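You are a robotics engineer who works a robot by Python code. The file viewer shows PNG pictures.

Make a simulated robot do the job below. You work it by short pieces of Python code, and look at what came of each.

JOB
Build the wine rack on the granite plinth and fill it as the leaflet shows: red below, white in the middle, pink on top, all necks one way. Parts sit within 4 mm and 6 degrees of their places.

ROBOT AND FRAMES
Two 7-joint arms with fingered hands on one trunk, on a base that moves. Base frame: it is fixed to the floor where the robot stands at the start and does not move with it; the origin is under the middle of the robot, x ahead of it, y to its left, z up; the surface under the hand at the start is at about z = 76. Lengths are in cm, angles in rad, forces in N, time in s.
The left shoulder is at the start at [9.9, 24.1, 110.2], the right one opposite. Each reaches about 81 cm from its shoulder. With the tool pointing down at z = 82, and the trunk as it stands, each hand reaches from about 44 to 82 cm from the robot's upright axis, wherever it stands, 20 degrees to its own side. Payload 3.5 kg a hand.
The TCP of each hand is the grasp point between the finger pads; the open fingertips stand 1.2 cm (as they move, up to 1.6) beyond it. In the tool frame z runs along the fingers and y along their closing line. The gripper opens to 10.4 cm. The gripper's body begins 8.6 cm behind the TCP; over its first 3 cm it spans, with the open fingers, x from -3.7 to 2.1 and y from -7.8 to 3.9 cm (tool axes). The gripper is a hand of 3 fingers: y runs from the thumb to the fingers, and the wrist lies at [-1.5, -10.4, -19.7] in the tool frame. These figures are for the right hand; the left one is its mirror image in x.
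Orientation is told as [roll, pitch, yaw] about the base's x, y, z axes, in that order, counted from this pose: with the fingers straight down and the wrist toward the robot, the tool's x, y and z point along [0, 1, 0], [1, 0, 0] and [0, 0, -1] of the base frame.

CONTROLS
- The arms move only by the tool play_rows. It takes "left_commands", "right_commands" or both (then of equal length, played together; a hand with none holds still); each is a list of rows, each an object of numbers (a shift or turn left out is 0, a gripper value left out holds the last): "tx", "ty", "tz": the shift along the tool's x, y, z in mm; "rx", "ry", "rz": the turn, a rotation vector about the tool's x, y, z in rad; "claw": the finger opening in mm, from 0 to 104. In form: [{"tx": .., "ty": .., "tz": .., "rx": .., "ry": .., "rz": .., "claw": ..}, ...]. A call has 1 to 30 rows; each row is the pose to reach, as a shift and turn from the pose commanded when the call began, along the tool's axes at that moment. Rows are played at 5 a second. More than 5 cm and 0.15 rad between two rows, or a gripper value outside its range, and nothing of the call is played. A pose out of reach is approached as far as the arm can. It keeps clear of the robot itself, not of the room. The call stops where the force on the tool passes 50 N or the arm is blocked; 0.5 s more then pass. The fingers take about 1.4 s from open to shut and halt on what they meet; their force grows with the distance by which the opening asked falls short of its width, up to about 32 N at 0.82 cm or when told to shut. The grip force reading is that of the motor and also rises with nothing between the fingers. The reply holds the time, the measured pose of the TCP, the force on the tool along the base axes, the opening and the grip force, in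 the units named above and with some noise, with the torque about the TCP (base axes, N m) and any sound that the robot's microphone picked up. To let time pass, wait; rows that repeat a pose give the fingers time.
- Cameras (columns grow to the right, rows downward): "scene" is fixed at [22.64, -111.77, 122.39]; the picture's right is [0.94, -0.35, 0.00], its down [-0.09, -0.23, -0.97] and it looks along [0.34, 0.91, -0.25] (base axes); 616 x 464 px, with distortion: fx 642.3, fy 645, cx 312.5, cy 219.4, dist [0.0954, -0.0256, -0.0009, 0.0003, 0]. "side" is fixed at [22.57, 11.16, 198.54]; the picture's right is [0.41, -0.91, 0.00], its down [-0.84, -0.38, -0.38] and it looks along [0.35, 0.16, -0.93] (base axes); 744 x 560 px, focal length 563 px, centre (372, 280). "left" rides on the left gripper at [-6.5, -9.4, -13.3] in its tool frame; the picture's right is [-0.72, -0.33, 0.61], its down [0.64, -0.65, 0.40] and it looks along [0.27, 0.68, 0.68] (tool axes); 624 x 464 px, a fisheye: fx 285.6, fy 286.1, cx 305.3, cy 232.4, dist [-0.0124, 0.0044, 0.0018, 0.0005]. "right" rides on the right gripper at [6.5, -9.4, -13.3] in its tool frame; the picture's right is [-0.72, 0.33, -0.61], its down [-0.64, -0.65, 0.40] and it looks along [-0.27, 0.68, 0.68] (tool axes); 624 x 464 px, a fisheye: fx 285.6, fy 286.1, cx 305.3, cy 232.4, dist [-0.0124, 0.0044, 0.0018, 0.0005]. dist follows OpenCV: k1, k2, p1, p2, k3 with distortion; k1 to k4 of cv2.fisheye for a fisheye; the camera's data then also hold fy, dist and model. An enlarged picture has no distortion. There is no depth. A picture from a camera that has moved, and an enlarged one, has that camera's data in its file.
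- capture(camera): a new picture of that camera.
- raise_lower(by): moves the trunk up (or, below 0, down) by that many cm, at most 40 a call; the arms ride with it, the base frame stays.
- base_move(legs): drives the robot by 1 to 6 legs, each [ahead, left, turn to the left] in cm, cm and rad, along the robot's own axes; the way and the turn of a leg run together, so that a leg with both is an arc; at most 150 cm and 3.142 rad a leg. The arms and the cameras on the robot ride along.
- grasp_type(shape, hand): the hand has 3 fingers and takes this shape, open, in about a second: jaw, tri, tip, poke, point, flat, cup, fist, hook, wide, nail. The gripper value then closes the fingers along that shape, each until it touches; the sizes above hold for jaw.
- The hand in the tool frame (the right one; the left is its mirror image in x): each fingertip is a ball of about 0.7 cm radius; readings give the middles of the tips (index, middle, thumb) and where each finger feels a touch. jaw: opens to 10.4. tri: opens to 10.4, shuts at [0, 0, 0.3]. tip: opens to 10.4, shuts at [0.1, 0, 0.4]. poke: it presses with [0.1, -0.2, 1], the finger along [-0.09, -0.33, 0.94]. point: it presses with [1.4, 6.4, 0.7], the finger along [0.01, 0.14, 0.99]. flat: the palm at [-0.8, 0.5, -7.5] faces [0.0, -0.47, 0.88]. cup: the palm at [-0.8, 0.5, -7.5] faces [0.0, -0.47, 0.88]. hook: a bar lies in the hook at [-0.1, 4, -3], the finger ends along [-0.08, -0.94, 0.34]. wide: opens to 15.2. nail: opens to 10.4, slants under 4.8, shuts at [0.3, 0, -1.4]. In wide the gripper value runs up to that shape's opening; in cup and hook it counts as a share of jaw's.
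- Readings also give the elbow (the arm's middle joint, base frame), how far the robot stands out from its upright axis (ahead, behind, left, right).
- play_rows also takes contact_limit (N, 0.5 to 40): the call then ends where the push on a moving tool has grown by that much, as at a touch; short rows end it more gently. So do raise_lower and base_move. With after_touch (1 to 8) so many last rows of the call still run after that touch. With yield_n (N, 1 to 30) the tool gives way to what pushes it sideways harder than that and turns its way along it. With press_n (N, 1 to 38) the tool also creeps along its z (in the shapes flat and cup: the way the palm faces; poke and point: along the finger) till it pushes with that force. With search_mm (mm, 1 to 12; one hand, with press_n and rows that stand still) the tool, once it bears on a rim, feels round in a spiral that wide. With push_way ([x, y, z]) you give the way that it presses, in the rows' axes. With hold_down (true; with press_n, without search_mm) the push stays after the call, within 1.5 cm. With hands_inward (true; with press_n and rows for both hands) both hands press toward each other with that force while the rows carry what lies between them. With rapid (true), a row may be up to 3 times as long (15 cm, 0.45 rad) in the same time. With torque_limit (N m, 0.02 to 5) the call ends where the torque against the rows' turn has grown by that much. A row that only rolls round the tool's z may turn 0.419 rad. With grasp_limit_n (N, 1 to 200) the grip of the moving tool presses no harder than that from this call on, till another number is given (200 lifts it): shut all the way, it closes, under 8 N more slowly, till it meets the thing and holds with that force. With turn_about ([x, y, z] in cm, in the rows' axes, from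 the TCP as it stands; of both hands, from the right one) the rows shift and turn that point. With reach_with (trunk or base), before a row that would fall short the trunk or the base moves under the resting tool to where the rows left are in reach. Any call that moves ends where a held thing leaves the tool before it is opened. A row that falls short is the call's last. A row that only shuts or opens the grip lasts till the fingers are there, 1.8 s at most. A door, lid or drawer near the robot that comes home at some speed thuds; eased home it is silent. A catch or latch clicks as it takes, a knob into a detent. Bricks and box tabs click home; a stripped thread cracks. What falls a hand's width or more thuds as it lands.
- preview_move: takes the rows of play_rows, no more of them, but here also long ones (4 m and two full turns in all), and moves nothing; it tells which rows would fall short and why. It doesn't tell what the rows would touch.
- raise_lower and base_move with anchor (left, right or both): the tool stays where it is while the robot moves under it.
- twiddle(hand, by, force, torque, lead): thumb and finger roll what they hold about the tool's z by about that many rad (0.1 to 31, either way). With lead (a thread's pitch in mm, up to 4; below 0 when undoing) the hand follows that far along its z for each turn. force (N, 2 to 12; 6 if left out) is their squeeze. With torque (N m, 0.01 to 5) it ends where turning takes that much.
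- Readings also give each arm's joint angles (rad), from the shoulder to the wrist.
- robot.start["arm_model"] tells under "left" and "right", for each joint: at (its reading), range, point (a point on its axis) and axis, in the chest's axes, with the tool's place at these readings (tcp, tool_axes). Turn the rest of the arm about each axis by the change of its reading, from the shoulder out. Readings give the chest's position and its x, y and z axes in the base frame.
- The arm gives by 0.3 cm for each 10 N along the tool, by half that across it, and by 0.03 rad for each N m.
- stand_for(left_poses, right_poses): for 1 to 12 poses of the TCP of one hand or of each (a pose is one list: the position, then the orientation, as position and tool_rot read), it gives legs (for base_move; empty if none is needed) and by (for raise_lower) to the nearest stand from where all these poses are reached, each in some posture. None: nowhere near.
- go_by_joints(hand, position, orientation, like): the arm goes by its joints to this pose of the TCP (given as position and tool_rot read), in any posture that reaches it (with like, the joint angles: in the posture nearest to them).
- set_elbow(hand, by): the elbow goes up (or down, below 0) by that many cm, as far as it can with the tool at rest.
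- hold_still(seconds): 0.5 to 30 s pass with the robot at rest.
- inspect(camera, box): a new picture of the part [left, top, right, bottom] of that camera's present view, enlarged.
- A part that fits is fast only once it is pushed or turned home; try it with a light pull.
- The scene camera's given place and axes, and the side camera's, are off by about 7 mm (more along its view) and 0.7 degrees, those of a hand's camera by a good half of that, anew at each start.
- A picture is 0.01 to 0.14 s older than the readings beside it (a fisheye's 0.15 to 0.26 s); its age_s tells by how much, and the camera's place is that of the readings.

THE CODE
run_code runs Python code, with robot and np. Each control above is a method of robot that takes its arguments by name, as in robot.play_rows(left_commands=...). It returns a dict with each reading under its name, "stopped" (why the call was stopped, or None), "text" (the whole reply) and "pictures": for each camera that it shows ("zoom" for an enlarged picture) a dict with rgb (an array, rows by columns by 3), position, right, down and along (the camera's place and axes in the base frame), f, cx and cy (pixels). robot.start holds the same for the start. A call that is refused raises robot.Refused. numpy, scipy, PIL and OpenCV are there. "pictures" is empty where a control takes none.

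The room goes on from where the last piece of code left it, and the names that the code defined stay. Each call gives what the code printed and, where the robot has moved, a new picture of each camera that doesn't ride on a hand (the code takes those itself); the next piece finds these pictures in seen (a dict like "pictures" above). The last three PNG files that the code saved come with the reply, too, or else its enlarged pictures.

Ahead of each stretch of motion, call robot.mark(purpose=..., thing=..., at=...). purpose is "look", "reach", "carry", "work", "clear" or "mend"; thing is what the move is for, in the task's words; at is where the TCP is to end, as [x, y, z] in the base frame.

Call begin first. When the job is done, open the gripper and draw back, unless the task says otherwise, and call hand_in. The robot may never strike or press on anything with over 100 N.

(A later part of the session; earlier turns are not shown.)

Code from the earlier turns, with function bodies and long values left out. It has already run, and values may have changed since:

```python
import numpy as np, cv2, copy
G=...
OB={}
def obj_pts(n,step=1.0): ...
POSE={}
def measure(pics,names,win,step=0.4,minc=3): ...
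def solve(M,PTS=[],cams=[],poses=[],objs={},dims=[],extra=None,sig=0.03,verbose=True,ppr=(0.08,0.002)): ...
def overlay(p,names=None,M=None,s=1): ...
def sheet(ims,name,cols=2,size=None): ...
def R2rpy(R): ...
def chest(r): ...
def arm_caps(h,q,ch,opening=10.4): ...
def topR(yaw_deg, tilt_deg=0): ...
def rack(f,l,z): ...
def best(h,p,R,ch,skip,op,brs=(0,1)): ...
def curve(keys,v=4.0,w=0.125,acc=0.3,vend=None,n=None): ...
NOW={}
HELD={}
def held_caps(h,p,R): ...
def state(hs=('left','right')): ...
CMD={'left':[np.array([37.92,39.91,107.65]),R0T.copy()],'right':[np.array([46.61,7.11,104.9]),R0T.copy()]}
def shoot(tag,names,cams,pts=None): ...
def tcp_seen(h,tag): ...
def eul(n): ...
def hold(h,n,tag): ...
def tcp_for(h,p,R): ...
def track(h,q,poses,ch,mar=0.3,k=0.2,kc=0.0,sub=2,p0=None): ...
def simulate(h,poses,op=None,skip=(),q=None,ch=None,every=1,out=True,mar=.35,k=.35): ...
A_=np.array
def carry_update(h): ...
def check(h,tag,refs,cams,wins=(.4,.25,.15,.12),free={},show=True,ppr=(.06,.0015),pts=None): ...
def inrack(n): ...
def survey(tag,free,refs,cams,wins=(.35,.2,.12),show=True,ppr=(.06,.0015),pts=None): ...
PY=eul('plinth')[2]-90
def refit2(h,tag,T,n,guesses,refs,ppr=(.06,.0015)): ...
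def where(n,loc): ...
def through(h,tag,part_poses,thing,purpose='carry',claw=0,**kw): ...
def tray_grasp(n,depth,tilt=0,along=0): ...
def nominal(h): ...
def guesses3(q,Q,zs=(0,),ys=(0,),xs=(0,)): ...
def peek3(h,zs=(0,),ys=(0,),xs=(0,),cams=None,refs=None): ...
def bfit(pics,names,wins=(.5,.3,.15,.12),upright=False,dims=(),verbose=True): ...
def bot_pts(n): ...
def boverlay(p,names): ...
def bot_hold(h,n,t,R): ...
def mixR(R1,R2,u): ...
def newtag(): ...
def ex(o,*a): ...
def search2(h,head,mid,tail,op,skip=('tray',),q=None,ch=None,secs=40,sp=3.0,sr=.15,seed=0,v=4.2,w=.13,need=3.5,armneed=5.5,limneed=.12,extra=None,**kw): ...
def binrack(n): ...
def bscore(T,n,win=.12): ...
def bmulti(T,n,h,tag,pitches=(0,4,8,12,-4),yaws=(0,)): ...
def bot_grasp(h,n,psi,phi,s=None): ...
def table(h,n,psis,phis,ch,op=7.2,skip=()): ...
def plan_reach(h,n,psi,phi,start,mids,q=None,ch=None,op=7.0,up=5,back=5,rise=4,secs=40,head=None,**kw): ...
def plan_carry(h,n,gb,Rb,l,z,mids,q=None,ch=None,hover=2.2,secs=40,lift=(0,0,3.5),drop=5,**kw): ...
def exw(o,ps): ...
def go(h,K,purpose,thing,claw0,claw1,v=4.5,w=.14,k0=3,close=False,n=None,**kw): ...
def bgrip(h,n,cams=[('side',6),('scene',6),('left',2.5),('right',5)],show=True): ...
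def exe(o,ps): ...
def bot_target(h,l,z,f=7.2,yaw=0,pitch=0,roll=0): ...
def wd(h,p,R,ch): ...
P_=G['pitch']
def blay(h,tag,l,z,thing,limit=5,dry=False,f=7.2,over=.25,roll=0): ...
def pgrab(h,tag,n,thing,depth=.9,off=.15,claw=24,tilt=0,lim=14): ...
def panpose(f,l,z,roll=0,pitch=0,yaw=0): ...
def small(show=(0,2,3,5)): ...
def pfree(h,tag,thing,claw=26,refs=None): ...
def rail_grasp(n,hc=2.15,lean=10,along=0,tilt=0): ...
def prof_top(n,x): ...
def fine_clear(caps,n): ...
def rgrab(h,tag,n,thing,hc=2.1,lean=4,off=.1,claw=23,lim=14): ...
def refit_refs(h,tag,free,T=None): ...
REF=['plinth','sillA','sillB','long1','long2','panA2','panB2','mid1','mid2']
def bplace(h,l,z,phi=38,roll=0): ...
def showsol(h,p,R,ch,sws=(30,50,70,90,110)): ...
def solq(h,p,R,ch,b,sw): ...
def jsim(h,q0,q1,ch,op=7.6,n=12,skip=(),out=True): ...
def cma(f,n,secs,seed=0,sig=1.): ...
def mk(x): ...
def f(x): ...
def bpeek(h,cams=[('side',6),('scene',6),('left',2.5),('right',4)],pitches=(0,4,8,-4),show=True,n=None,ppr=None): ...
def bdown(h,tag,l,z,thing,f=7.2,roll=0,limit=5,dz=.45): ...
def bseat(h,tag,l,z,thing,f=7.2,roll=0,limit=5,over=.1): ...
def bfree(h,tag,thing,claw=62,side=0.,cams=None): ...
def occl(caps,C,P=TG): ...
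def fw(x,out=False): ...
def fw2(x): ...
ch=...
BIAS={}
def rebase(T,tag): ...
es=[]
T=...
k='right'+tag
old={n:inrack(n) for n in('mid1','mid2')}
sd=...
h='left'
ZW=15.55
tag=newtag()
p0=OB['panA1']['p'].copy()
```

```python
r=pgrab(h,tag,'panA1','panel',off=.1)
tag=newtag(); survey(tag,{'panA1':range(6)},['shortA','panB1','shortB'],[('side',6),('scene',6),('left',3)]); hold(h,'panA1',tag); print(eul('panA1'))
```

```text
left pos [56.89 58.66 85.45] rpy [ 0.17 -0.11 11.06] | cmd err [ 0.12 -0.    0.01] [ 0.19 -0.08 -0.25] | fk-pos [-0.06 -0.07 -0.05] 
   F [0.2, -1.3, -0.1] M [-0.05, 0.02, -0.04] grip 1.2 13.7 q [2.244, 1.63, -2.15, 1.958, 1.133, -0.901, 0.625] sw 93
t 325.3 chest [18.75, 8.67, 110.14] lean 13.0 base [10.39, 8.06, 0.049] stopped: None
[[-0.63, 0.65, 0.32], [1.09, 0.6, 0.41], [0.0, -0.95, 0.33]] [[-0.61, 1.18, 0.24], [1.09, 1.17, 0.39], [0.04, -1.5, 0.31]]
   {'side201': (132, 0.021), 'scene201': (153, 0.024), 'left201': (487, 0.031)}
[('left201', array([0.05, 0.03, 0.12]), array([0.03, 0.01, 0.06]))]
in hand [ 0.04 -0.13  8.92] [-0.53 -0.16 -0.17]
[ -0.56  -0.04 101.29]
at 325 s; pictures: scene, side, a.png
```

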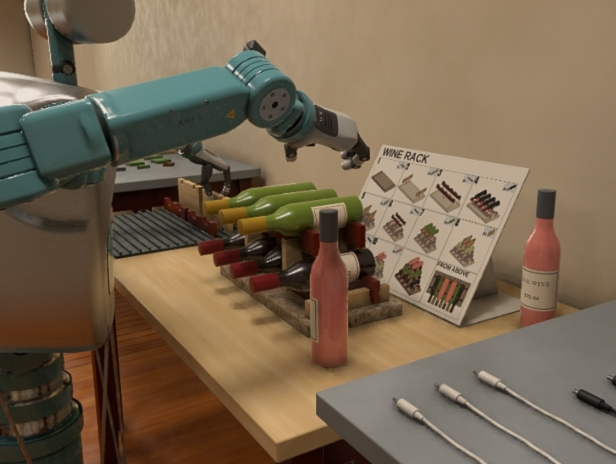

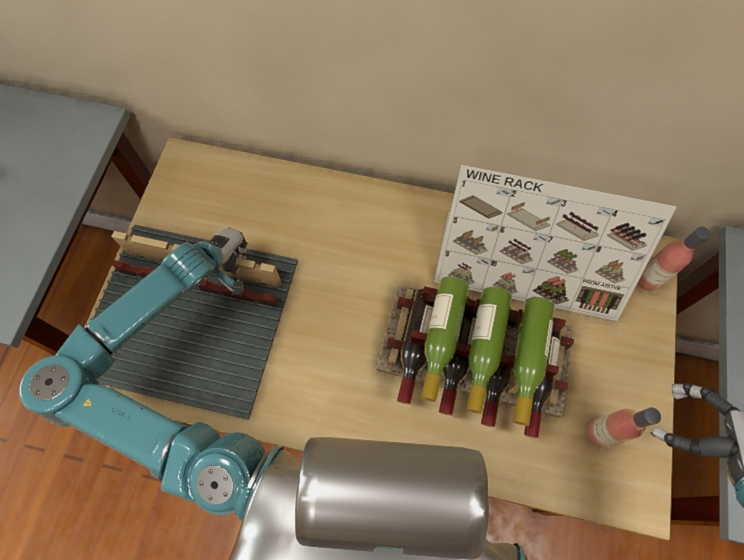

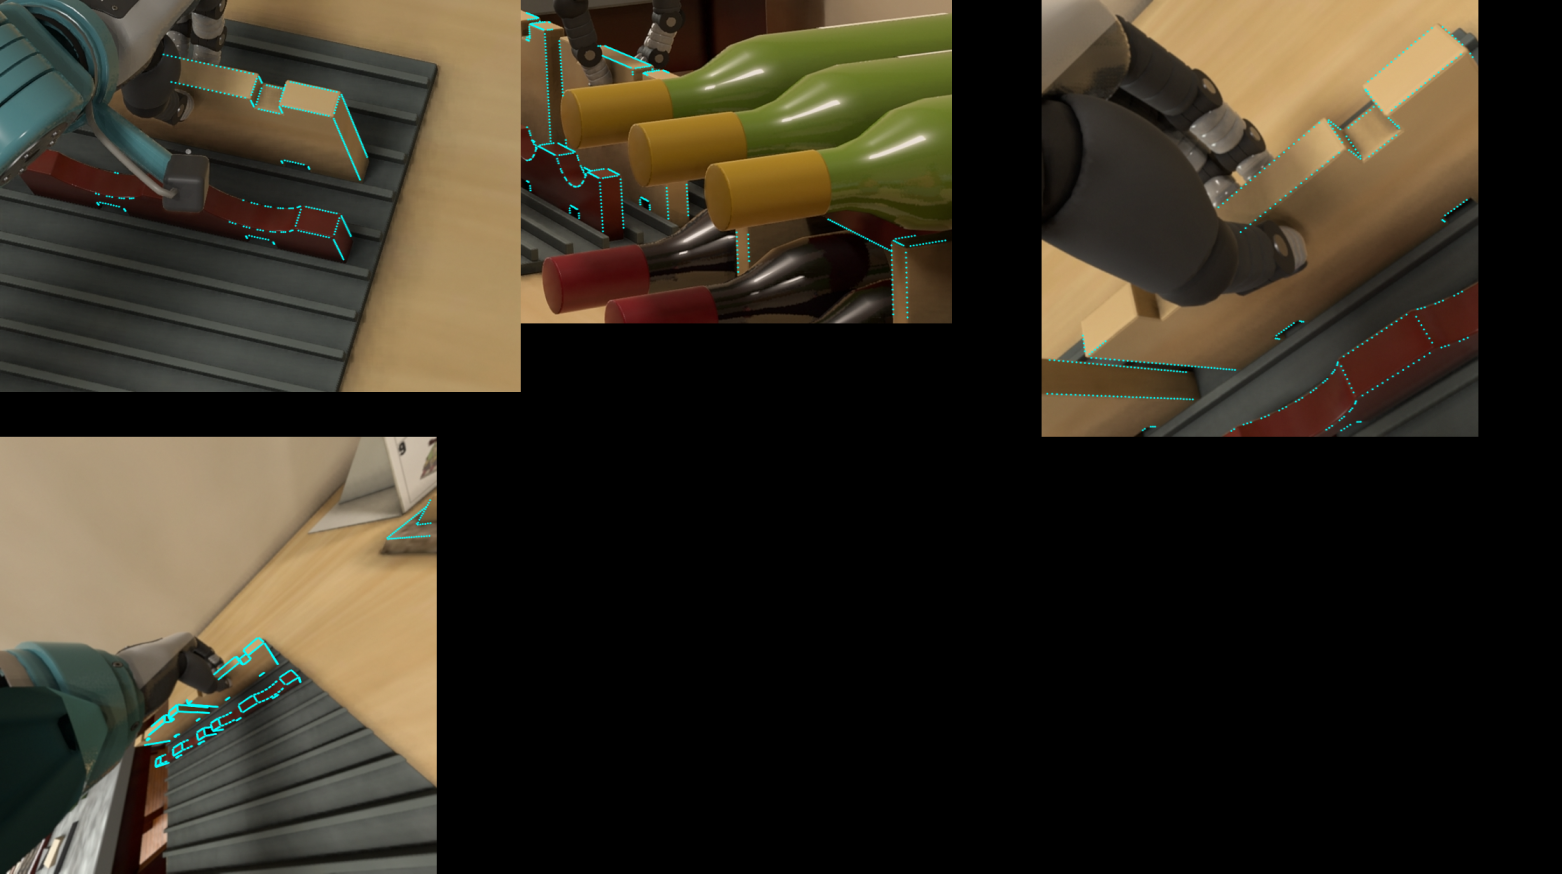

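```python
nominal(h); t,R=tcp_seen(h,tag); CMD[h]=[t,R]; ch=chest(NOW)
tp,tR=tcp_for(h,*panpose(0.02,-4.33,ZW+2.3,yaw=-.35)); print(tp,np.degrees(R2rpy(tR)))
Kc=search2(h,[(t,R),(t+[0,0,5],R)],[(A_([58,45,103.]),mixR(R,tR,.3)),(A_([62,12,112.]),mixR(R,tR,.85))],[(tp+[0,0,7],tR),(tp,tR)],1.4,secs=50,v=4.3,w=.135,need=4,extra=exe,limneed=.25)
ps=curve(Kc,v=4.3,w=.135); simulate(h,ps,1.4,every=2); print(simulate.W)
def armgap(ps,h='left',q=None):
    o='right' if h=='left' else 'left'; oc=arm_caps(o,np.array(NOW[o+'_joint angles']),chest(NOW),NOW[o+'_grip_width']); m=99
    for (p,R),(q,_,_) in zip(ps,track(h,np.array(NOW[h+'_joint angles']) if q is None else q,ps,chest(NOW),.35,.35)):
        for a,b,r in list(arm_caps(h,q,chest(NOW),5.))+list(held_caps(h,p,R) or []):
            S=a+np.linspace(0,1,8)[:,None]*(b-a)
            for a2,b2,r2 in oc:
                d=b2-a2; u=np.clip((S-a2)@d/(d@d+1e-9),0,1); m=min(m,np.linalg.norm(S-a2-u[:,None]*d,axis=1).min()-r-r2)
    return round(m,1)
print('gap to other arm',armgap(ps))
```

```text
[ 63.35  -0.19 104.89] [  0.16   0.   -80.7 ]
cost 9.5 -> 7.9 in 62 rounds {'hand': 4.4, 'held': 0.6, 'arm': 18.6, 'body': 22.9} {'hand': 7.5, 'held': 1.6, 'arm': 22.6, 'body': 7.6}
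   via [ 63.9  44.3 102.7] [ -4.  -1. -14.]
   via [ 63.9  18.8 113.5] [  1.  -2. -56.]
1 [56.9 58.6 86.3] sw 92 [ 2.26  1.63 -2.13  1.96  1.15 -0.93  0.61] (19.3, 'panB1') (5.0, 'shortA') (0.1, 'tray') 
3 [57.8 56.8 90.8] sw 88 [ 2.32  1.6  -2.06  1.97  1.26 -1.04  0.54] (23.4, 'panB1') (9.4, 'shortA') (4.0, 'shortA') 
5 [60.3 51.6 96.5] sw 87 [ 2.39  1.45 -1.99  1.94  1.45 -1.1   0.46] (27.1, 'tray') (15.3, 'shortA') (8.8, 'shortA') 
7 [ 62.5  45.2 101.2] sw 89 [ 2.42  1.28 -1.93  1.88  1.63 -1.1   0.37] (28.8, 'tray') (20.6, 'shortA') (14.2, 'shortA') 
9 [ 63.6  38.1 105.1] sw 91 [ 2.42  1.1  -1.87  1.83  1.78 -1.1   0.27] (28.8, 'table') (21.3, 'mid1') (12.8, 'mid1') 
11 [ 63.9  30.6 108.5] sw 94 [ 2.42  0.92 -1.79  1.76  1.9  -1.1   0.17] (28.8, 'table') (18.0, 'g1') (10.0, 'g1') 
13 [ 63.8  22.8 111.2] sw 98 [ 2.4   0.72 -1.71  1.66  2.01 -1.11  0.05] (28.8, 'table') (15.4, 'g1') (7.2, 'g1') 
15 [ 63.7  14.8 112.7] sw 100 [ 2.36  0.5  -1.64  1.49  2.1  -1.13 -0.09] (28.8, 'table') (14.9, 'g1') (7.1, 'g1') 
17 [ 63.5   6.6 112.3] sw 101 [ 2.3   0.25 -1.58  1.28  2.15 -1.16 -0.24] (28.8, 'table') (14.5, 'g2') (6.8, 'g2') 
19 [ 63.4   0.9 108.9] sw 101 [ 2.22  0.07 -1.57  1.14  2.16 -1.15 -0.36] (26.6, 'g1') (11.2, 'g2') (4.0, 'g2') 
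21 [ 63.4  -0.2 105.5] sw 101 [ 2.17  0.06 -1.6   1.17  2.13 -1.09 -0.37] (23.6, 'g1') (8.0, 'g2') (1.9, 'g2') 
22 [ 63.4  -0.2 104.9] sw 101 [ 2.16  0.06 -1.61  1.18  2.13 -1.08 -0.37] (23.1, 'g1') (7.5, 'g2') (1.6, 'g3') 
{'arm': (19.3, 'panB1'), 'hand': (5.0, 'shortA'), 'held': (0.1, 'tray'), 'short': 0, 'lim': 0.43, 'sw': 102, 'n': 22}
gap to other arm 19.2
at 325 s; pictures: none, as the robot has not moved
```

```python
r=go(h,Kc,'carry','panel',0,0,v=4.3,w=.135); state(['right'])
tag=peek3(h,xs=(0,2,-2),ys=(0,),cams=[('side',6),('scene',6),('left',3),('right',4)]); print(POSE['left'+tag],POSE['right'+tag]); sheet([overlay(p) for p in check.T][:9],'a.png',3,size=.7)
```

```text
left pos [ 63.38  -0.24 104.94] rpy [ -0.06  -0.23 -80.44] | cmd err [ 0.03 -0.05  0.05] [-0.26  0.18  0.26] | fk-pos [0.08 0.14 0.  ] 
   F [-0.7, 0.0, -2.5] M [0.0, 0.0, 0.01] grip 1.19 14.2 q [2.121, 0.07, -1.571, 1.19, 2.079, -1.096, -0.353] sw 99
t 330.3 chest [18.63, 8.59, 110.6] lean 12.8 base [10.39, 8.06, 0.049] stopped: None
[[-0.63, 0.73, 0.35], [1.16, 0.68, 0.34], [0.02, -0.78, 0.28]] [[-0.61, 1.18, 0.24], [1.19, 1.24, 0.2], [0.02, -1.28, 0.28]]
right pos [ 55.55 -25.22 108.  ] rpy [ 56.26   4.13 -11.69] | cmd err [ 0.04  0.06 -0.01] [-0.24  0.02  0.14] | fk-pos [ 0.02 -0.09 -0.03] 
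   F [0.2, -0.3, 0.2] M [0.01, 0.0, 0.03] grip 6.77 0.0 q [1.578, 1.941, -1.124, 2.121, 2.265, -0.771, 0.682] sw 86
t 330.3 chest [18.63, 8.59, 110.6] lean 12.8 base [10.39, 8.06, 0.049] stopped: None
[(371, 541), (372, 542), (372, 542)]
   {'side202': (324, 0.025), 'scene202': (106, 0.022), 'left202': (475, 0.029), 'right202': (112, 0.023)}
in hand [ 0.19 -0.24  8.84] [ 1.39  0.68 -0.31]
(array([ 0.27, -4.12, 17.99]), array([ 1.14, -0.77,  0.28]))
[ 0.    0.02 -0.02 -0.   -0.    0.  ] [-0.02  0.03 -0.    0.    0.    0.  ]
at 330 s; pictures: scene, side, a.png
```

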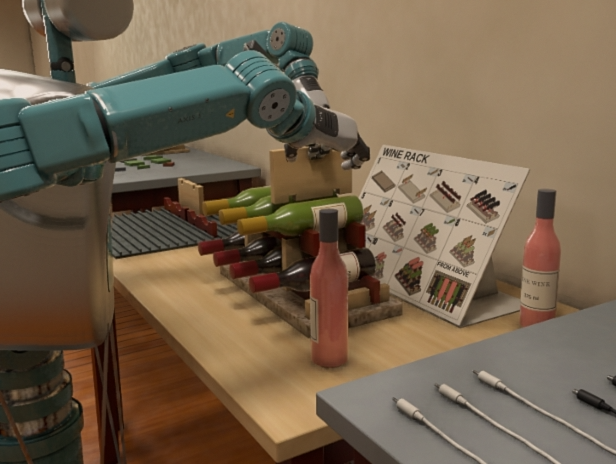

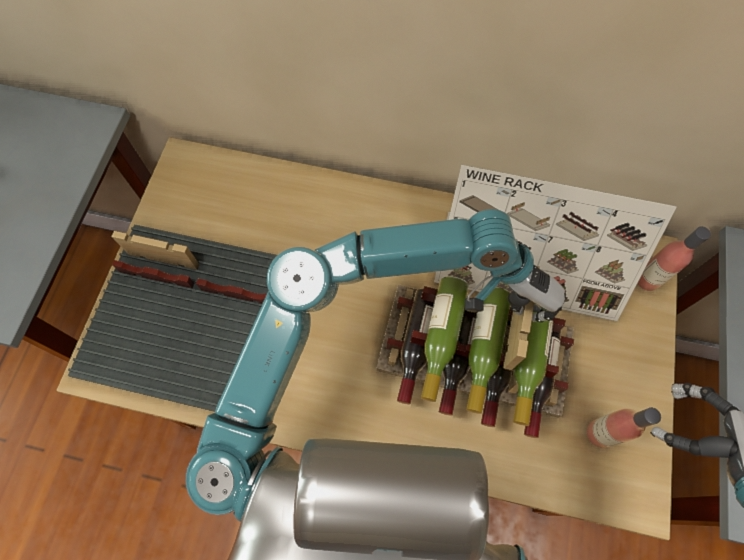

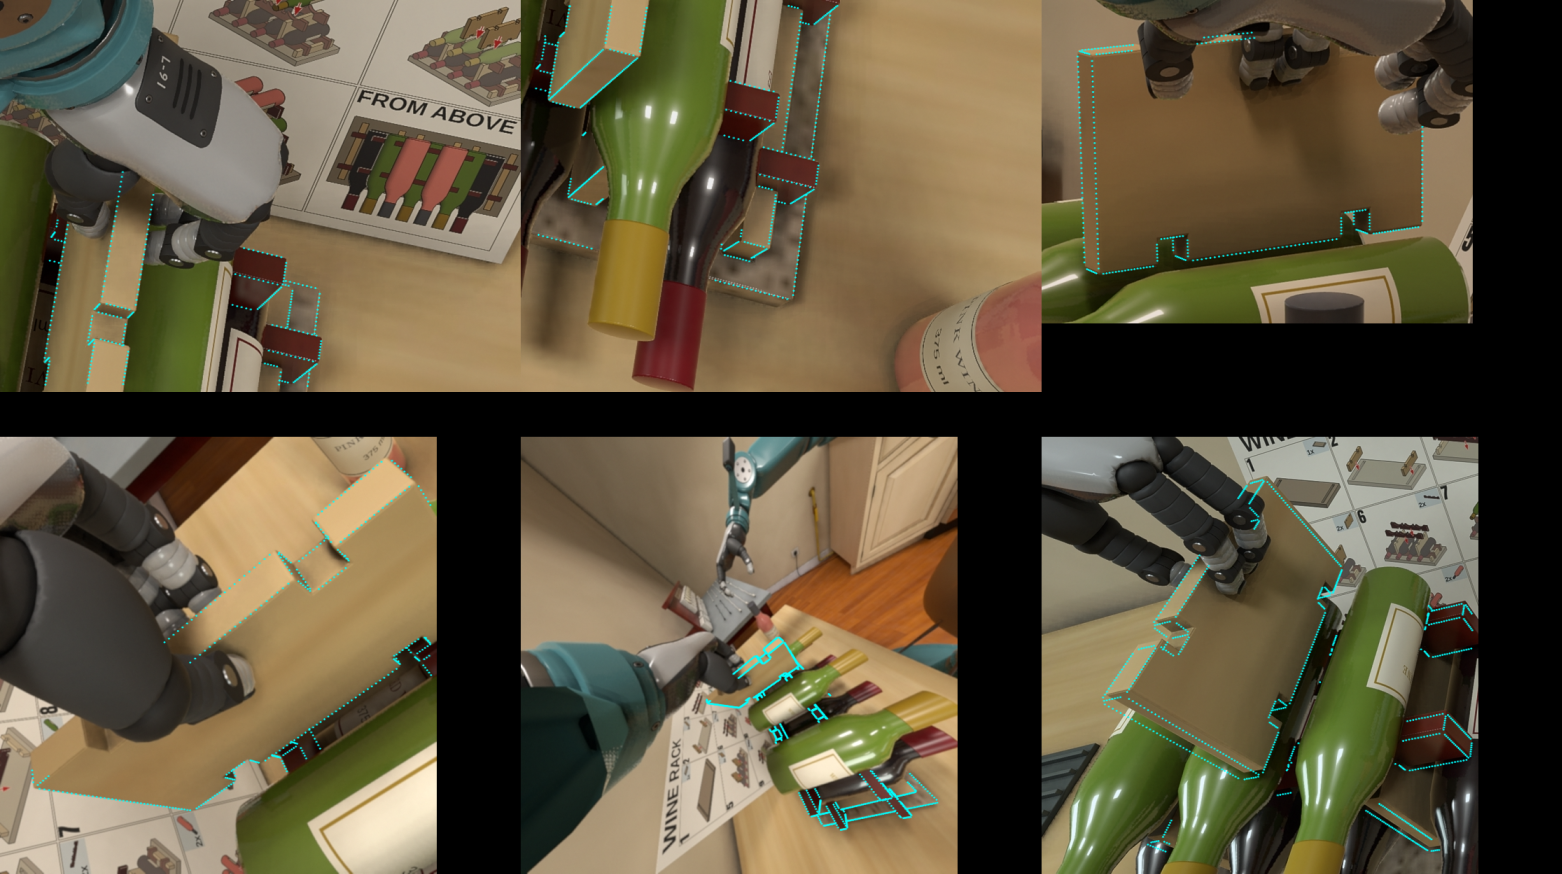

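```python
T=check.T; k='right'+tag; n='panA1'
TR=[p for p in T if p['cam']=='right']+[p for p in shoot(tag,REF,[('right',4)])]; rebase(TR,tag)
for win in(.5,.35,.2,.12):
    M=measure(TR,[n]+REF,win); solve(M,poses=[k],objs={},ppr=(.15,.008),verbose=True)
print(POSE[k][:3],np.degrees(POSE[k][3:]))
T2=[p for p in T if p['cam']!='right']+TR
for win in(.2,.12):
    M=measure(T2,[n]+REF,win); solve(M,poses=[k,'left'+tag],objs={n:range(6)},ppr=(.12,.005),verbose=win<.15)
print(POSE[k][:3],np.degrees(POSE[k][3:]),POSE['left'+tag][:3],np.degrees(POSE['left'+tag][3:])); hold(h,n,tag); print(inrack(n))
sheet([overlay(p) for p in TR][:3],'a.png',3,size=.85)
```

```text
{'right202': (672, 0.029)}
   {'right202': (684, 0.024)}
   {'right202': (692, 0.023)}
   {'right202': (684, 0.023)}
[-0.24 -0.05 -0.04] [-0.01 -0.07  0.34]
   {'side202': (324, 0.026), 'scene202': (105, 0.018), 'left202': (475, 0.03), 'right202': (683, 0.02)}
[-0.21 -0.08 -0.05] [ 0.02 -0.06  0.38] [-0.02  0.07 -0.  ] [-0.15 -0.13  0.12]
in hand [ 0.21 -0.22  8.87] [ 1.4   0.75 -0.42]
(array([ 0.3 , -4.11, 17.99]), array([ 1.07, -0.88,  0.45]))
at 330 s; pictures: a.png
```

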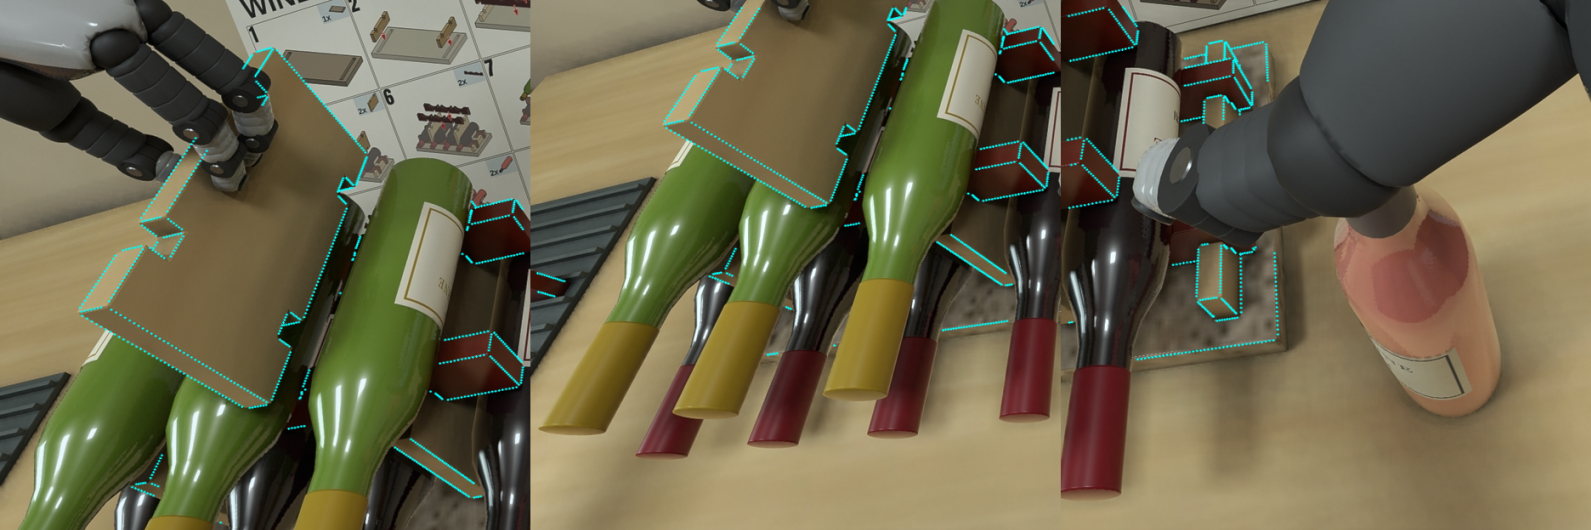

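```python
e=POSE['right'+tag].copy(); BIAS['right']=BIAS['right']+e
PC=[('side',6),('scene',6),('left',3),('right',4)]
FP,LP,YP=0.02,-4.33,-.35
r=through(h,tag,[panpose(.15,-4.24,17.4,.5,-.4,0),panpose(FP,LP,16.4,yaw=YP),panpose(FP,LP,15.4,yaw=YP),panpose(FP,LP,14.6,yaw=YP),panpose(FP,LP,14.3,yaw=YP)],'panel',contact_limit=3)
def peek4(h,**kw):
    n,q0,Q0=HELD[h]; tag=newtag(); carry_update(h); T=shoot(tag,[n],PC)+shoot(tag,['mid1','mid2','sillA','sillB'],[('right',3.5)]); rebase(T,tag)
    refit2(h,tag,T,n,guesses3(q0,Q0,**kw),REF,ppr=(.08,.0025)); print('cams',*[(POSE[c+tag][:3],np.degrees(POSE[c+tag][3:])) for c in('left','right')])
    sheet([overlay(p) for p in T][:9],'a.png',3,size=.65); return tag
tag=peek4(h)
```

```text
left pos [ 63.12  -0.24 101.44] rpy [ -0.86  -1.38 -81.42] | cmd err [-0.21 -0.04  0.15] [ 0.01  0.11 -0.31] | fk-pos [ 0.13 -0.09 -0.05] 
   F [-0.5, -0.1, -0.6] M [0.0, 0.0, -0.04] grip 1.16 14.1 q [2.044, 0.096, -1.581, 1.253, 2.039, -1.028, -0.36] sw 97
t 332.3 chest [18.65, 8.59, 110.6] lean 12.8 base [10.39, 8.06, 0.049] stopped: None
[[-0.64, 0.68, 0.29], [1.2, 0.66, 0.29], [0.05, -0.85, 0.3]]
[(389, 624)]
   {'side203': (315, 0.024), 'scene203': (133, 0.017), 'left203': (398, 0.032), 'right203': (569, 0.02)}
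in hand [ 0.25 -0.15  8.88] [ 0.89  0.89 -0.22]
(array([-0.  , -4.52, 14.46]), array([-0.73, -0.12, -0.67]))
cams (array([0.02, 0.05, 0.02]), array([-0.15, -0.04,  0.17])) (array([-0.02,  0.  , -0.07]), array([ 0.09, -0.  , -0.03]))
at 332 s; pictures: scene, side, a.png
```

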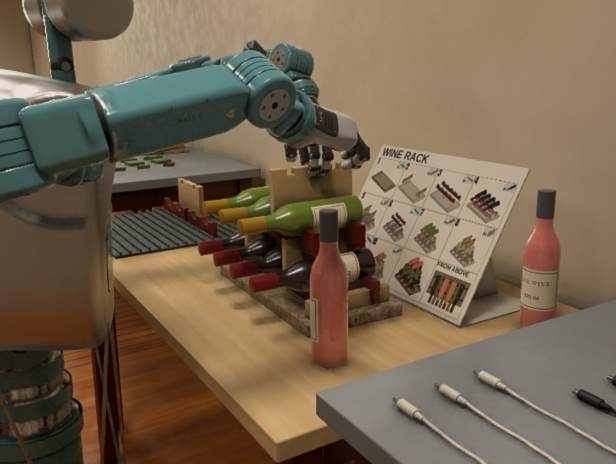

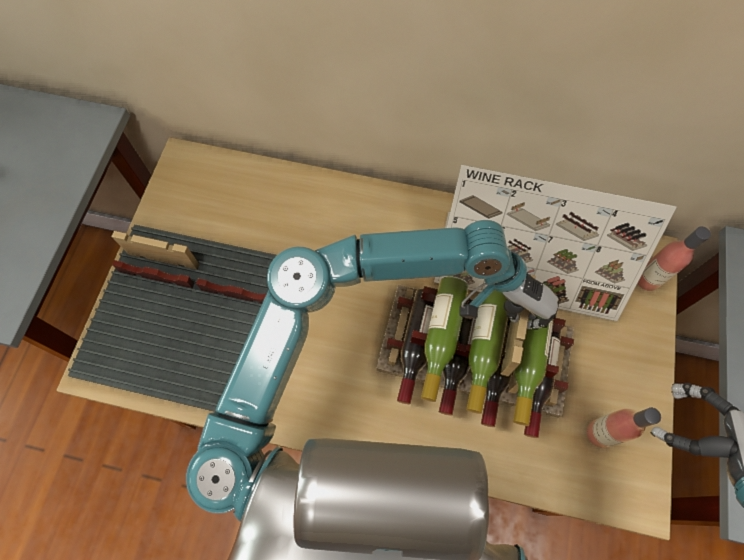

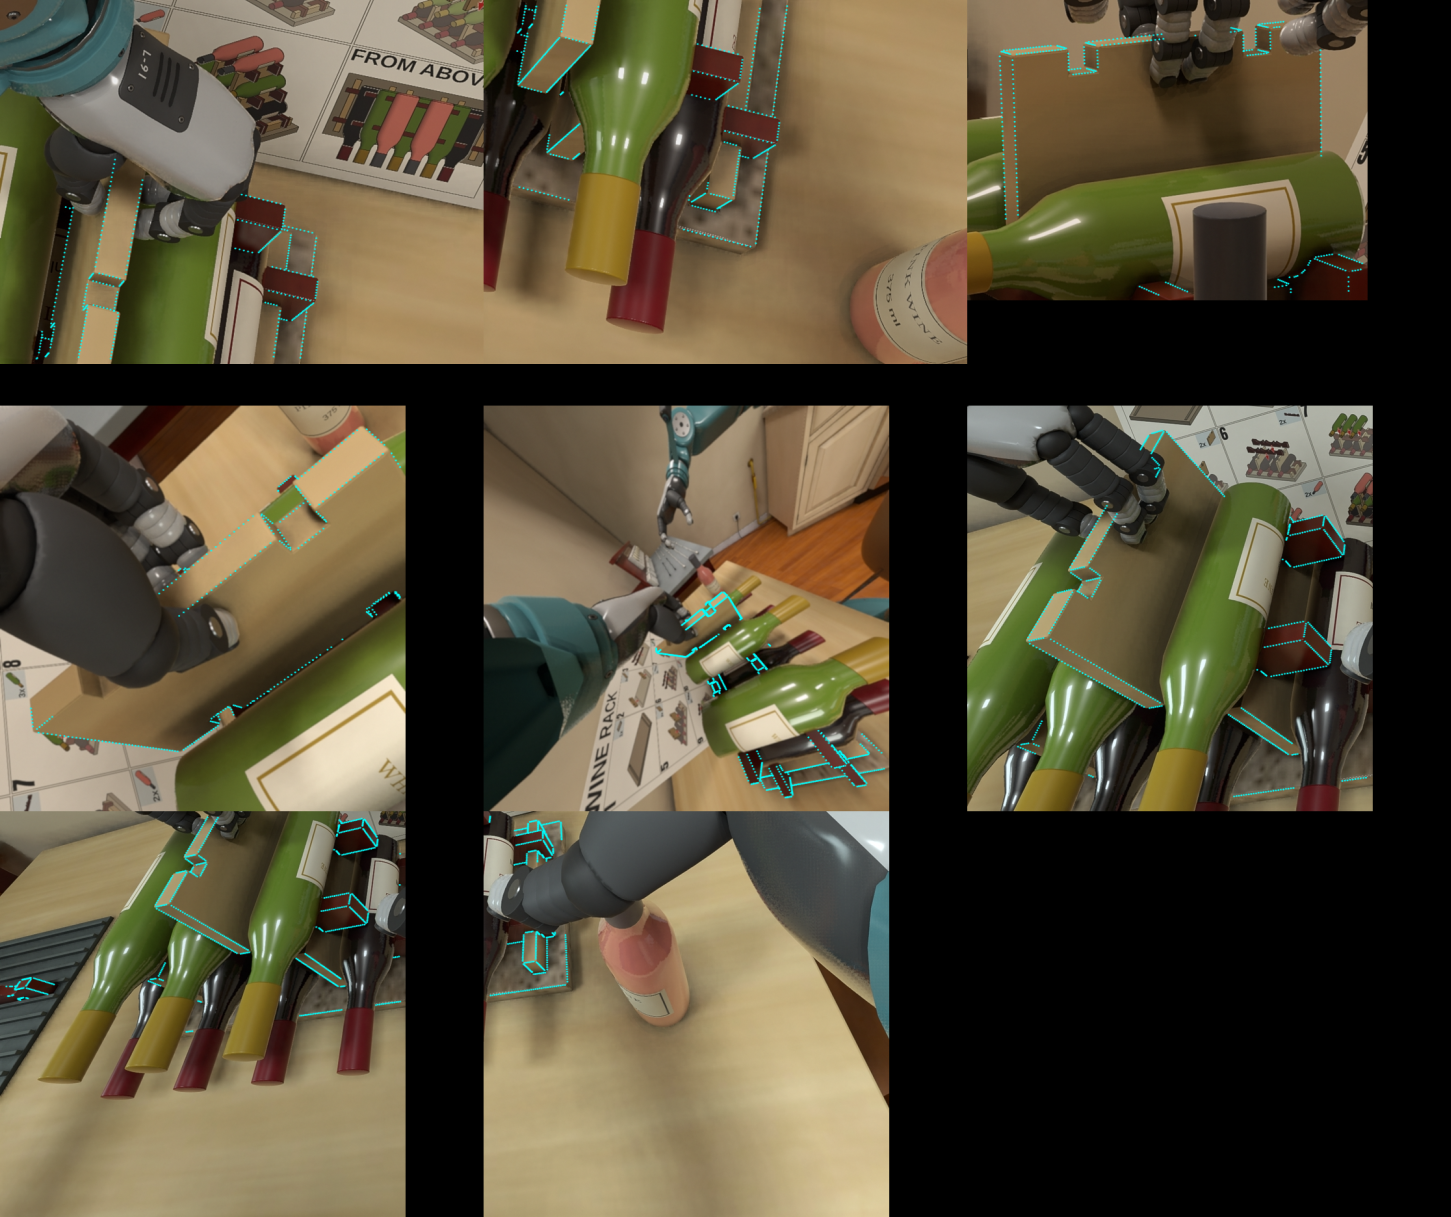

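```python
r=through(h,tag,[panpose(FP,LP,14.3,yaw=YP),panpose(FP,LP,13.9,yaw=YP),panpose(FP,LP,13.4,yaw=YP),panpose(FP,LP,13.05,yaw=YP)],'panel',contact_limit=2.5); print(r['stopped'])
tag=peek4(h)
```

```text
left pos [ 63.34  -0.17 100.03] rpy [ -0.97  -0.74 -81.42] | cmd err [ 0.03  0.04 -0.02] [ 0.14  0.11 -0.5 ] | fk-pos [ 0.03  0.04 -0.09] 
   F [-0.5, 0.1, -0.9] M [0.01, 0.0, -0.01] grip 1.16 14.3 q [2.021, 0.096, -1.592, 1.257, 2.021, -1.021, -0.361] sw 97
t 333.6 chest [18.65, 8.59, 110.6] lean 12.8 base [10.39, 8.06, 0.049] stopped: None
[[-0.71, 0.72, 0.31], [1.19, 0.75, 0.32], [-0.04, -0.81, 0.33]]
None
[(399, 547)]
   {'side204': (291, 0.025), 'scene204': (159, 0.018), 'left204': (331, 0.019), 'right204': (572, 0.024)}
in hand [ 0.25 -0.1   8.85] [ 0.53  0.9  -0.32]
(array([ 0.06, -4.34, 13.06]), array([-0.39,  0.05, -0.53]))
cams (array([-0.04,  0.03,  0.03]), array([-0.16, -0.02,  0.2 ])) (array([-0.03,  0.02, -0.05]), array([ 0.06, -0.03, -0.02]))
at 334 s; pictures: scene, side, a.png
```

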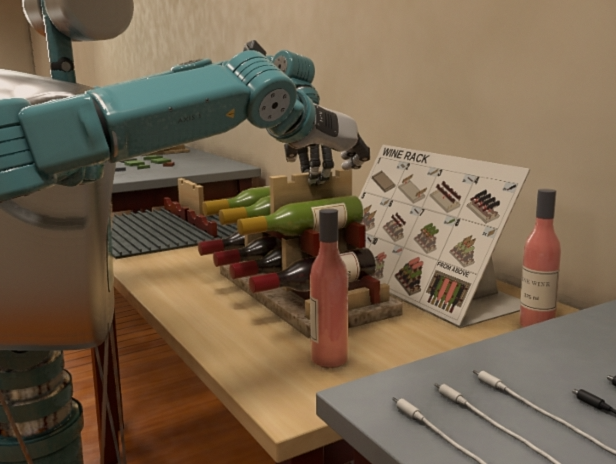

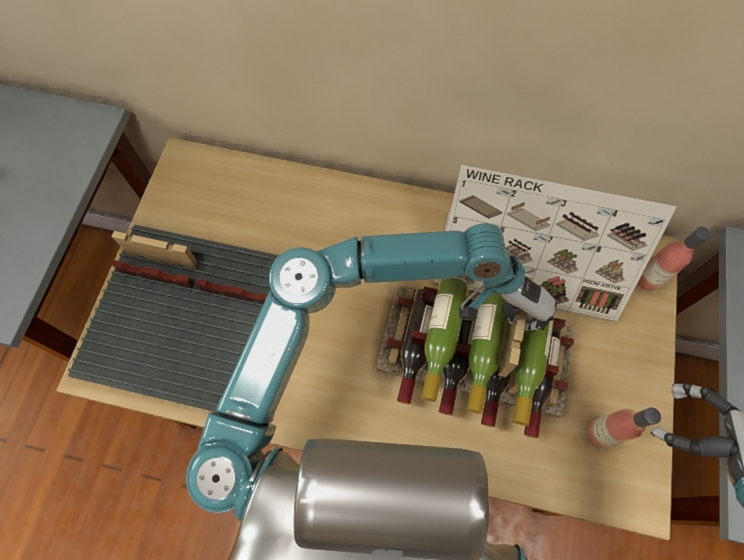

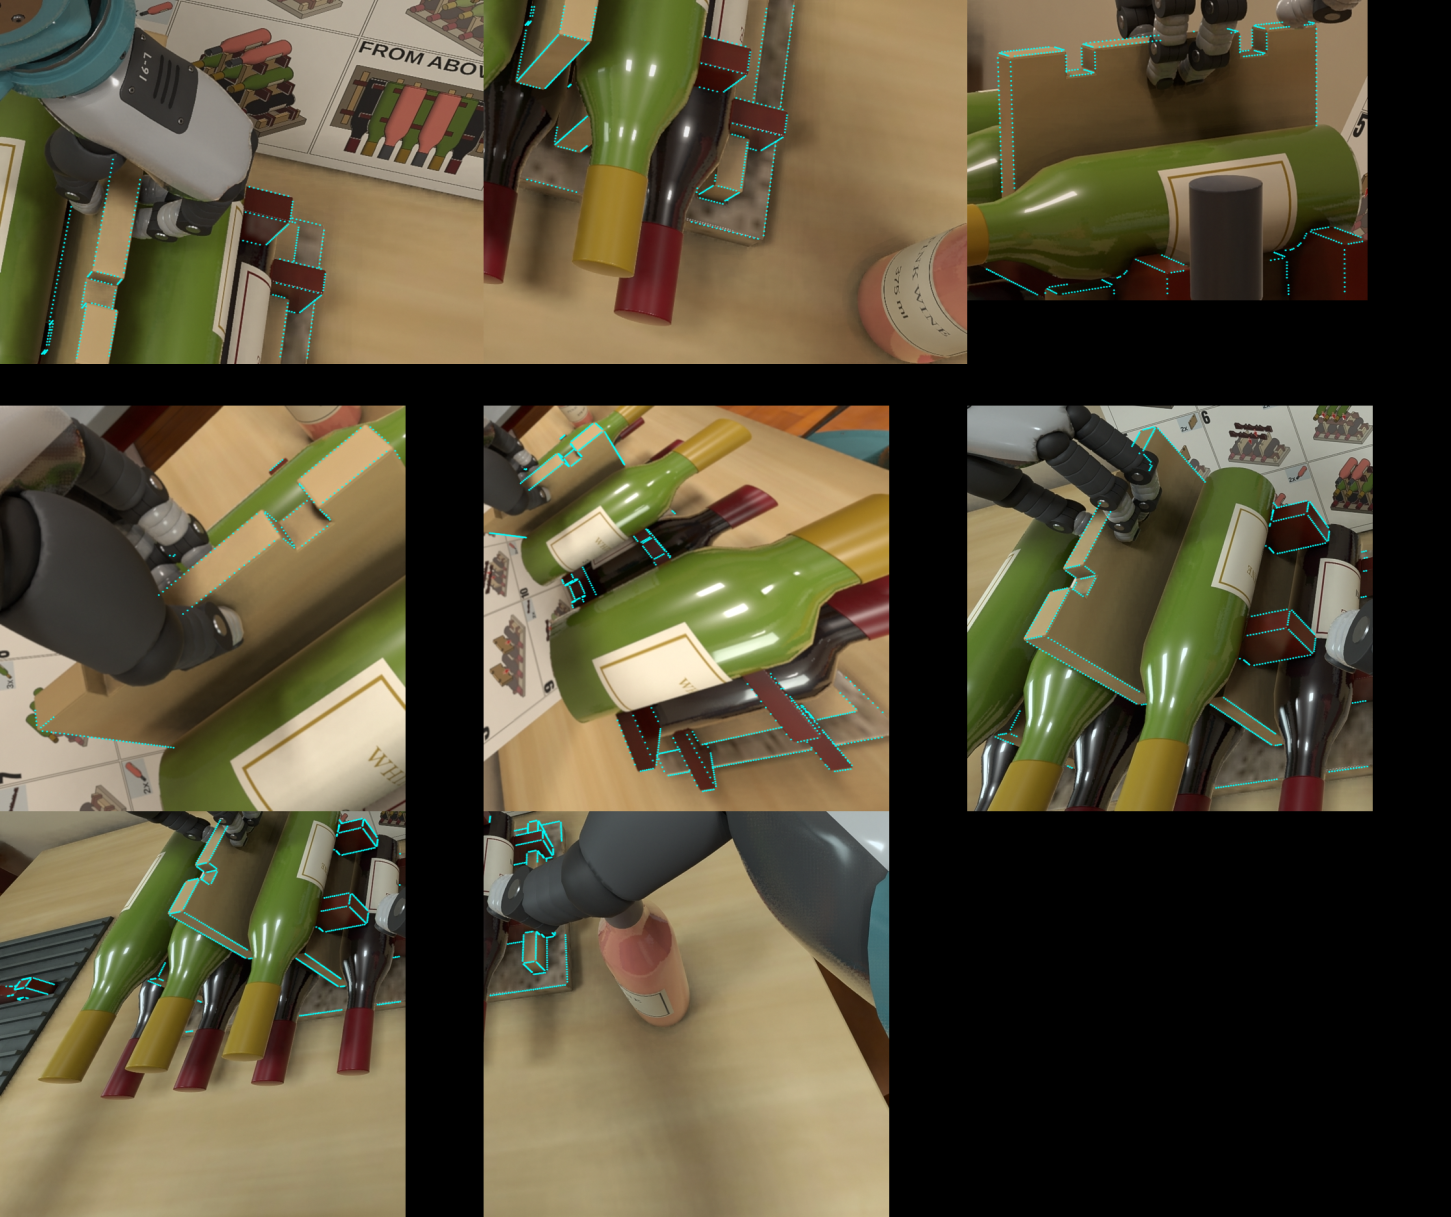

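```python
r=through(h,tag,[panpose(FP,LP,z,yaw=YP) for z in(12.95,12.7,12.3,11.9,11.65,11.55)],'panel',contact_limit=3); print(r['stopped'])
tag=peek4(h)
```

```text
left pos [63.23 -0.21 98.65] rpy [ -0.69  -0.4  -80.84] | cmd err [0. 0. 0.] [0. 0. 0.] | fk-pos [ 0.14  0.05 -0.07] 
   F [-0.3, -0.5, 0.9] M [0.0, -0.01, 0.02] grip 1.16 13.3 q [2.019, 0.096, -1.627, 1.276, 2.014, -0.984, -0.347] sw 99
t 335.6 chest [18.66, 8.65, 110.51] lean 12.8 base [10.39, 8.06, 0.049] stopped: stopped in row 6 (left hand): the force on the tool changed by as much as was asked; the commanded pose now lies on the row's line, as far along as the tool got
[[-0.65, 0.7, 0.32], [1.22, 0.72, 0.3], [0.01, -0.82, 0.21]]
stopped in row 6 (left hand): the force on the tool changed by as much as was asked; the commanded pose now lies on the row's line, as far along as the tool got
[(398, 531)]
   {'side205': (289, 0.025), 'scene205': (172, 0.019), 'left205': (318, 0.022), 'right205': (582, 0.021)}
in hand [ 0.22 -0.11  8.82] [ 0.56  0.68 -0.17]
(array([ 0.06, -4.31, 11.67]), array([ 0.08, -0.02, -0.17]))
cams (array([ 0.  , -0.03, -0.01]), array([-0.12, -0.02,  0.17])) (array([-0.05, -0.02, -0.  ]), array([ 0.06,  0.03, -0.08]))
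at 336 s; pictures: scene, side, a.png
```

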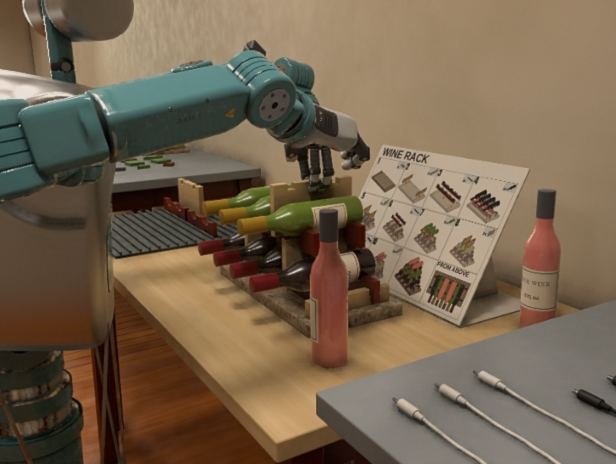

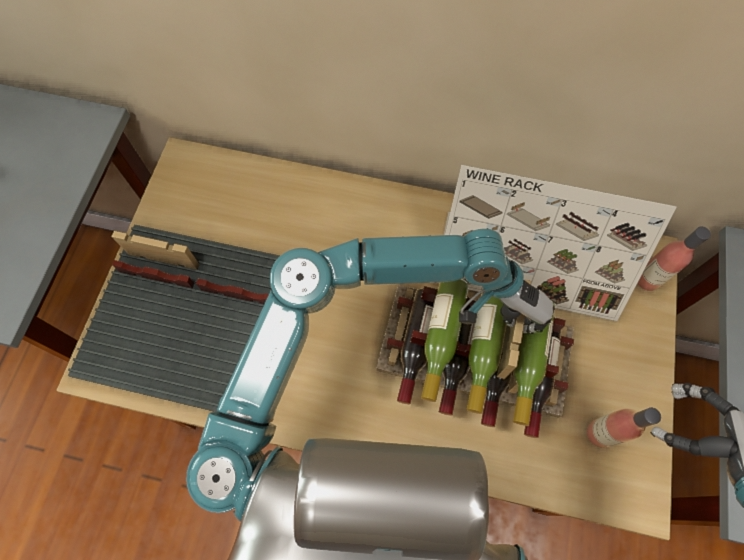

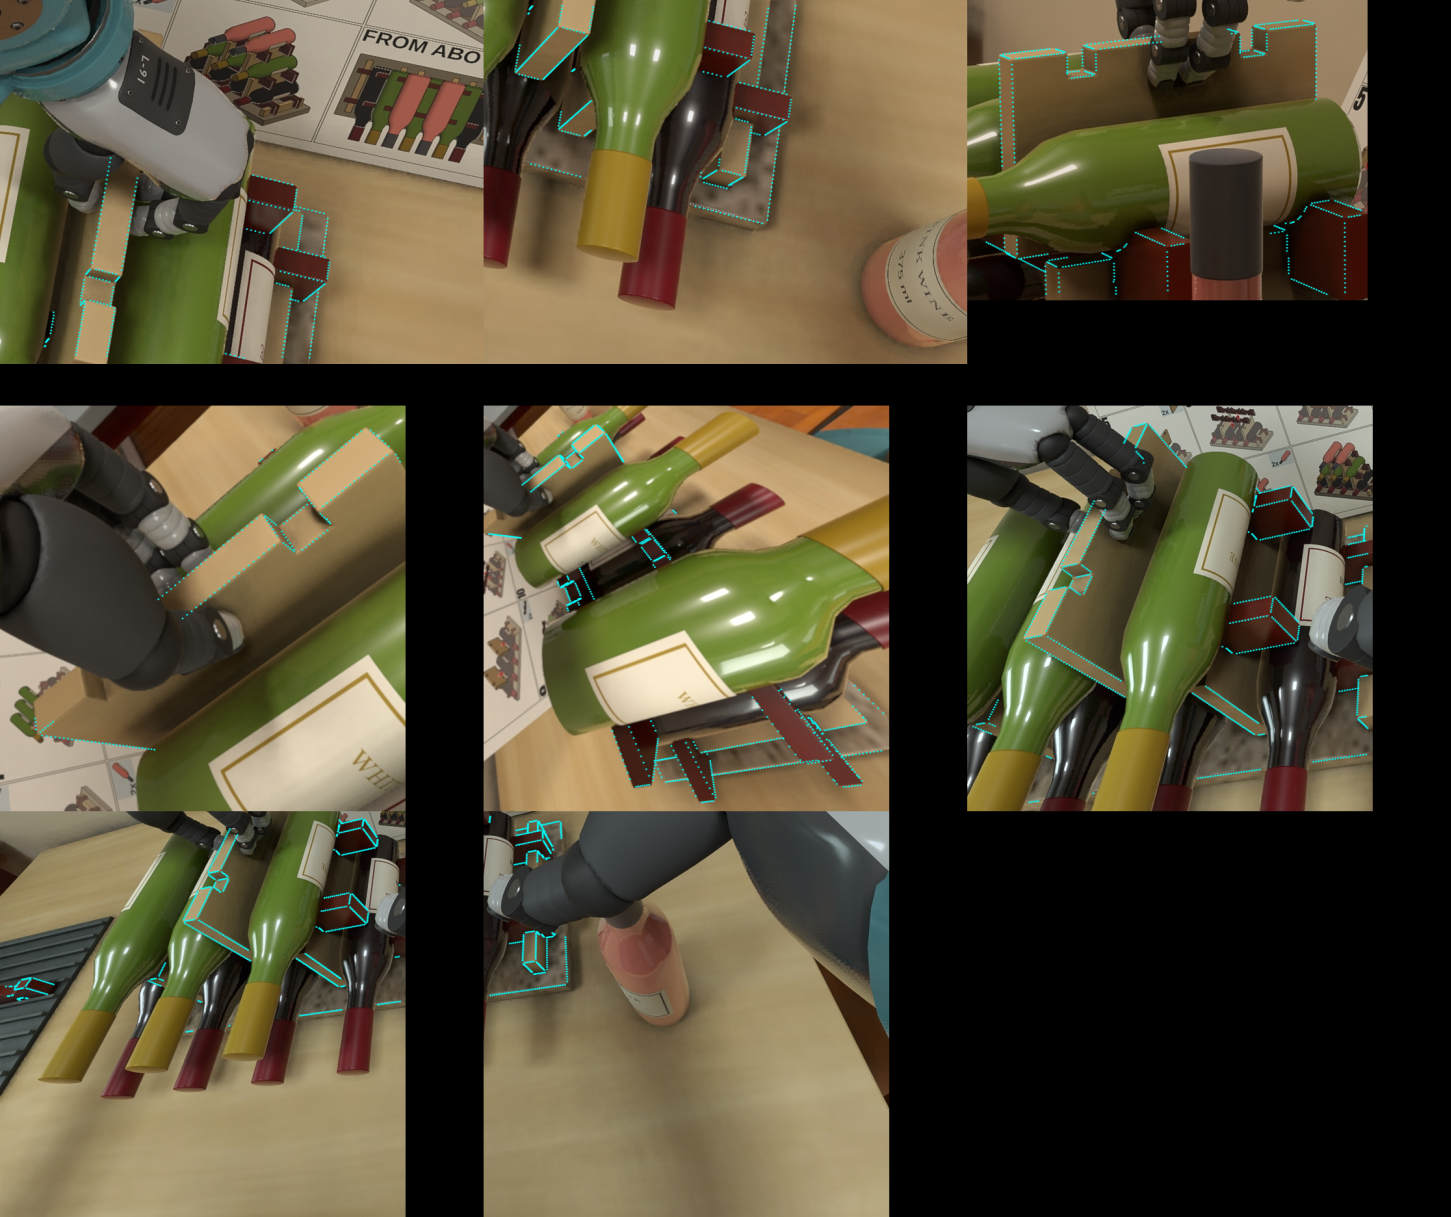

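```python
CAMS=PC
tag=pfree(h,tag,'panel',26)
REF.append('panA1'); bpeek.refs=list(REF)
t,R=CMD[h]; ch=chest(NOW); gp,Rg=tray_grasp('panB1',.9,0); pre=gp+[0,0,3]
K=search2(h,[(t,R),(t+[0,0,5],R)],[(A_([62,15,107.]),mixR(R,Rg,.2)),(A_([57,55,102.]),mixR(R,Rg,.75))],[(pre+[0,0,6],Rg),(pre,Rg)],2.6,secs=40,v=4.6,w=.14,extra=exw,limneed=.25)
ps=curve(K,v=4.6,w=.14); q=simulate(h,ps,2.6,every=3); print(simulate.W)
```

```text
left pos [63.23 -0.21 98.63] rpy [ -0.69  -0.4  -80.84] | cmd err [-0.12  0.    0.02] [ 0.07  0.04 -0.16] | fk-pos [ 0.14  0.04 -0.1 ] 
   F [0.6, -0.4, 0.4] M [-0.03, 0.01, -0.03] grip 2.48 0.1 q [2.018, 0.096, -1.627, 1.276, 2.014, -0.984, -0.347] sw 99
t 337.0 chest [18.67, 8.64, 110.51] lean 12.8 base [10.39, 8.06, 0.049] stopped: None
None [[-0.59, 2.07, 0.41], [1.22, 1.9, 0.5], [0.1, -2.12, 0.27]]
   {'side206': (287, 0.024), 'scene206': (171, 0.018), 'left206': (300, 0.022), 'right206': (256, 0.018)}
[('left206', array([ 0.01, -0.03, -0.  ]), array([-0.1 ,  0.01,  0.08])), ('right206', array([-0.04, -0.01,  0.03]), array([ 0.02,  0.02, -0.05]))]
panA1 (array([ 0.05, -4.34, 11.67]), array([-0.09, -0.05, -0.22]))
cost 10.7 -> 9.5 in 54 rounds {'hand': 0.5, 'held': 99, 'arm': 16.2, 'body': 8.7} {'hand': 1.3, 'held': 99, 'arm': 19.0, 'body': 22.9}
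   via [ 64.7   5.8 109.7] [  1.  -2. -77.]
   via [ 68.2  40.7 108.2] [ -5.  -2. -46.]
1 [63.3 -0.2 99.4] sw 98 [ 2.03  0.09 -1.62  1.27  2.02 -1.   -0.34] (17.3, 'panA1') (0.5, 'panA1') 
4 [ 64.4   4.8 107.8] sw 96 [ 2.16  0.2  -1.54  1.25  2.1  -1.14 -0.35] (26.0, 'g1') (7.4, 'panA1') 
7 [ 66.   18.4 109.1] sw 92 [ 2.18  0.56 -1.56  1.42  2.1  -1.18 -0.31] (29.0, 'wall') (11.7, 'g1') 
10 [ 66.7  32.1 108.2] sw 86 [ 2.19  0.85 -1.59  1.45  2.08 -1.25 -0.34] (27.9, 'wall') (18.2, 'g1') 
13 [ 64.9  45.5 105.6] sw 82 [ 2.2   1.14 -1.64  1.48  1.99 -1.27 -0.32] (29.0, 'tray') (25.3, 'shortA') 
16 [ 61.   58.2 101.8] sw 79 [ 2.2   1.4  -1.68  1.49  1.85 -1.26 -0.28] (28.0, 'tray') (18.4, 'panB1') 
19 [56.2 70.  96.8] sw 79 [ 2.17  1.59 -1.72  1.41  1.71 -1.17 -0.27] (25.7, 'tray') (9.2, 'panB1') 
22 [53.1 77.7 90.6] sw 87 [ 2.09  1.64 -1.83  1.26  1.72 -0.98 -0.3 ] (21.1, 'panB1') (3.2, 'panB1') 
24 [52.8 78.3 88.4] sw 91 [ 2.06  1.64 -1.87  1.24  1.76 -0.9  -0.32] (19.3, 'panB1') (1.3, 'panB1') 
{'arm': (17.3, 'panA1'), 'hand': (0.5, 'panA1'), 'held': (99, ''), 'short': 0, 'lim': 0.5, 'sw': 91, 'n': 24}
at 337 s; pictures: scene, side, a.png
```

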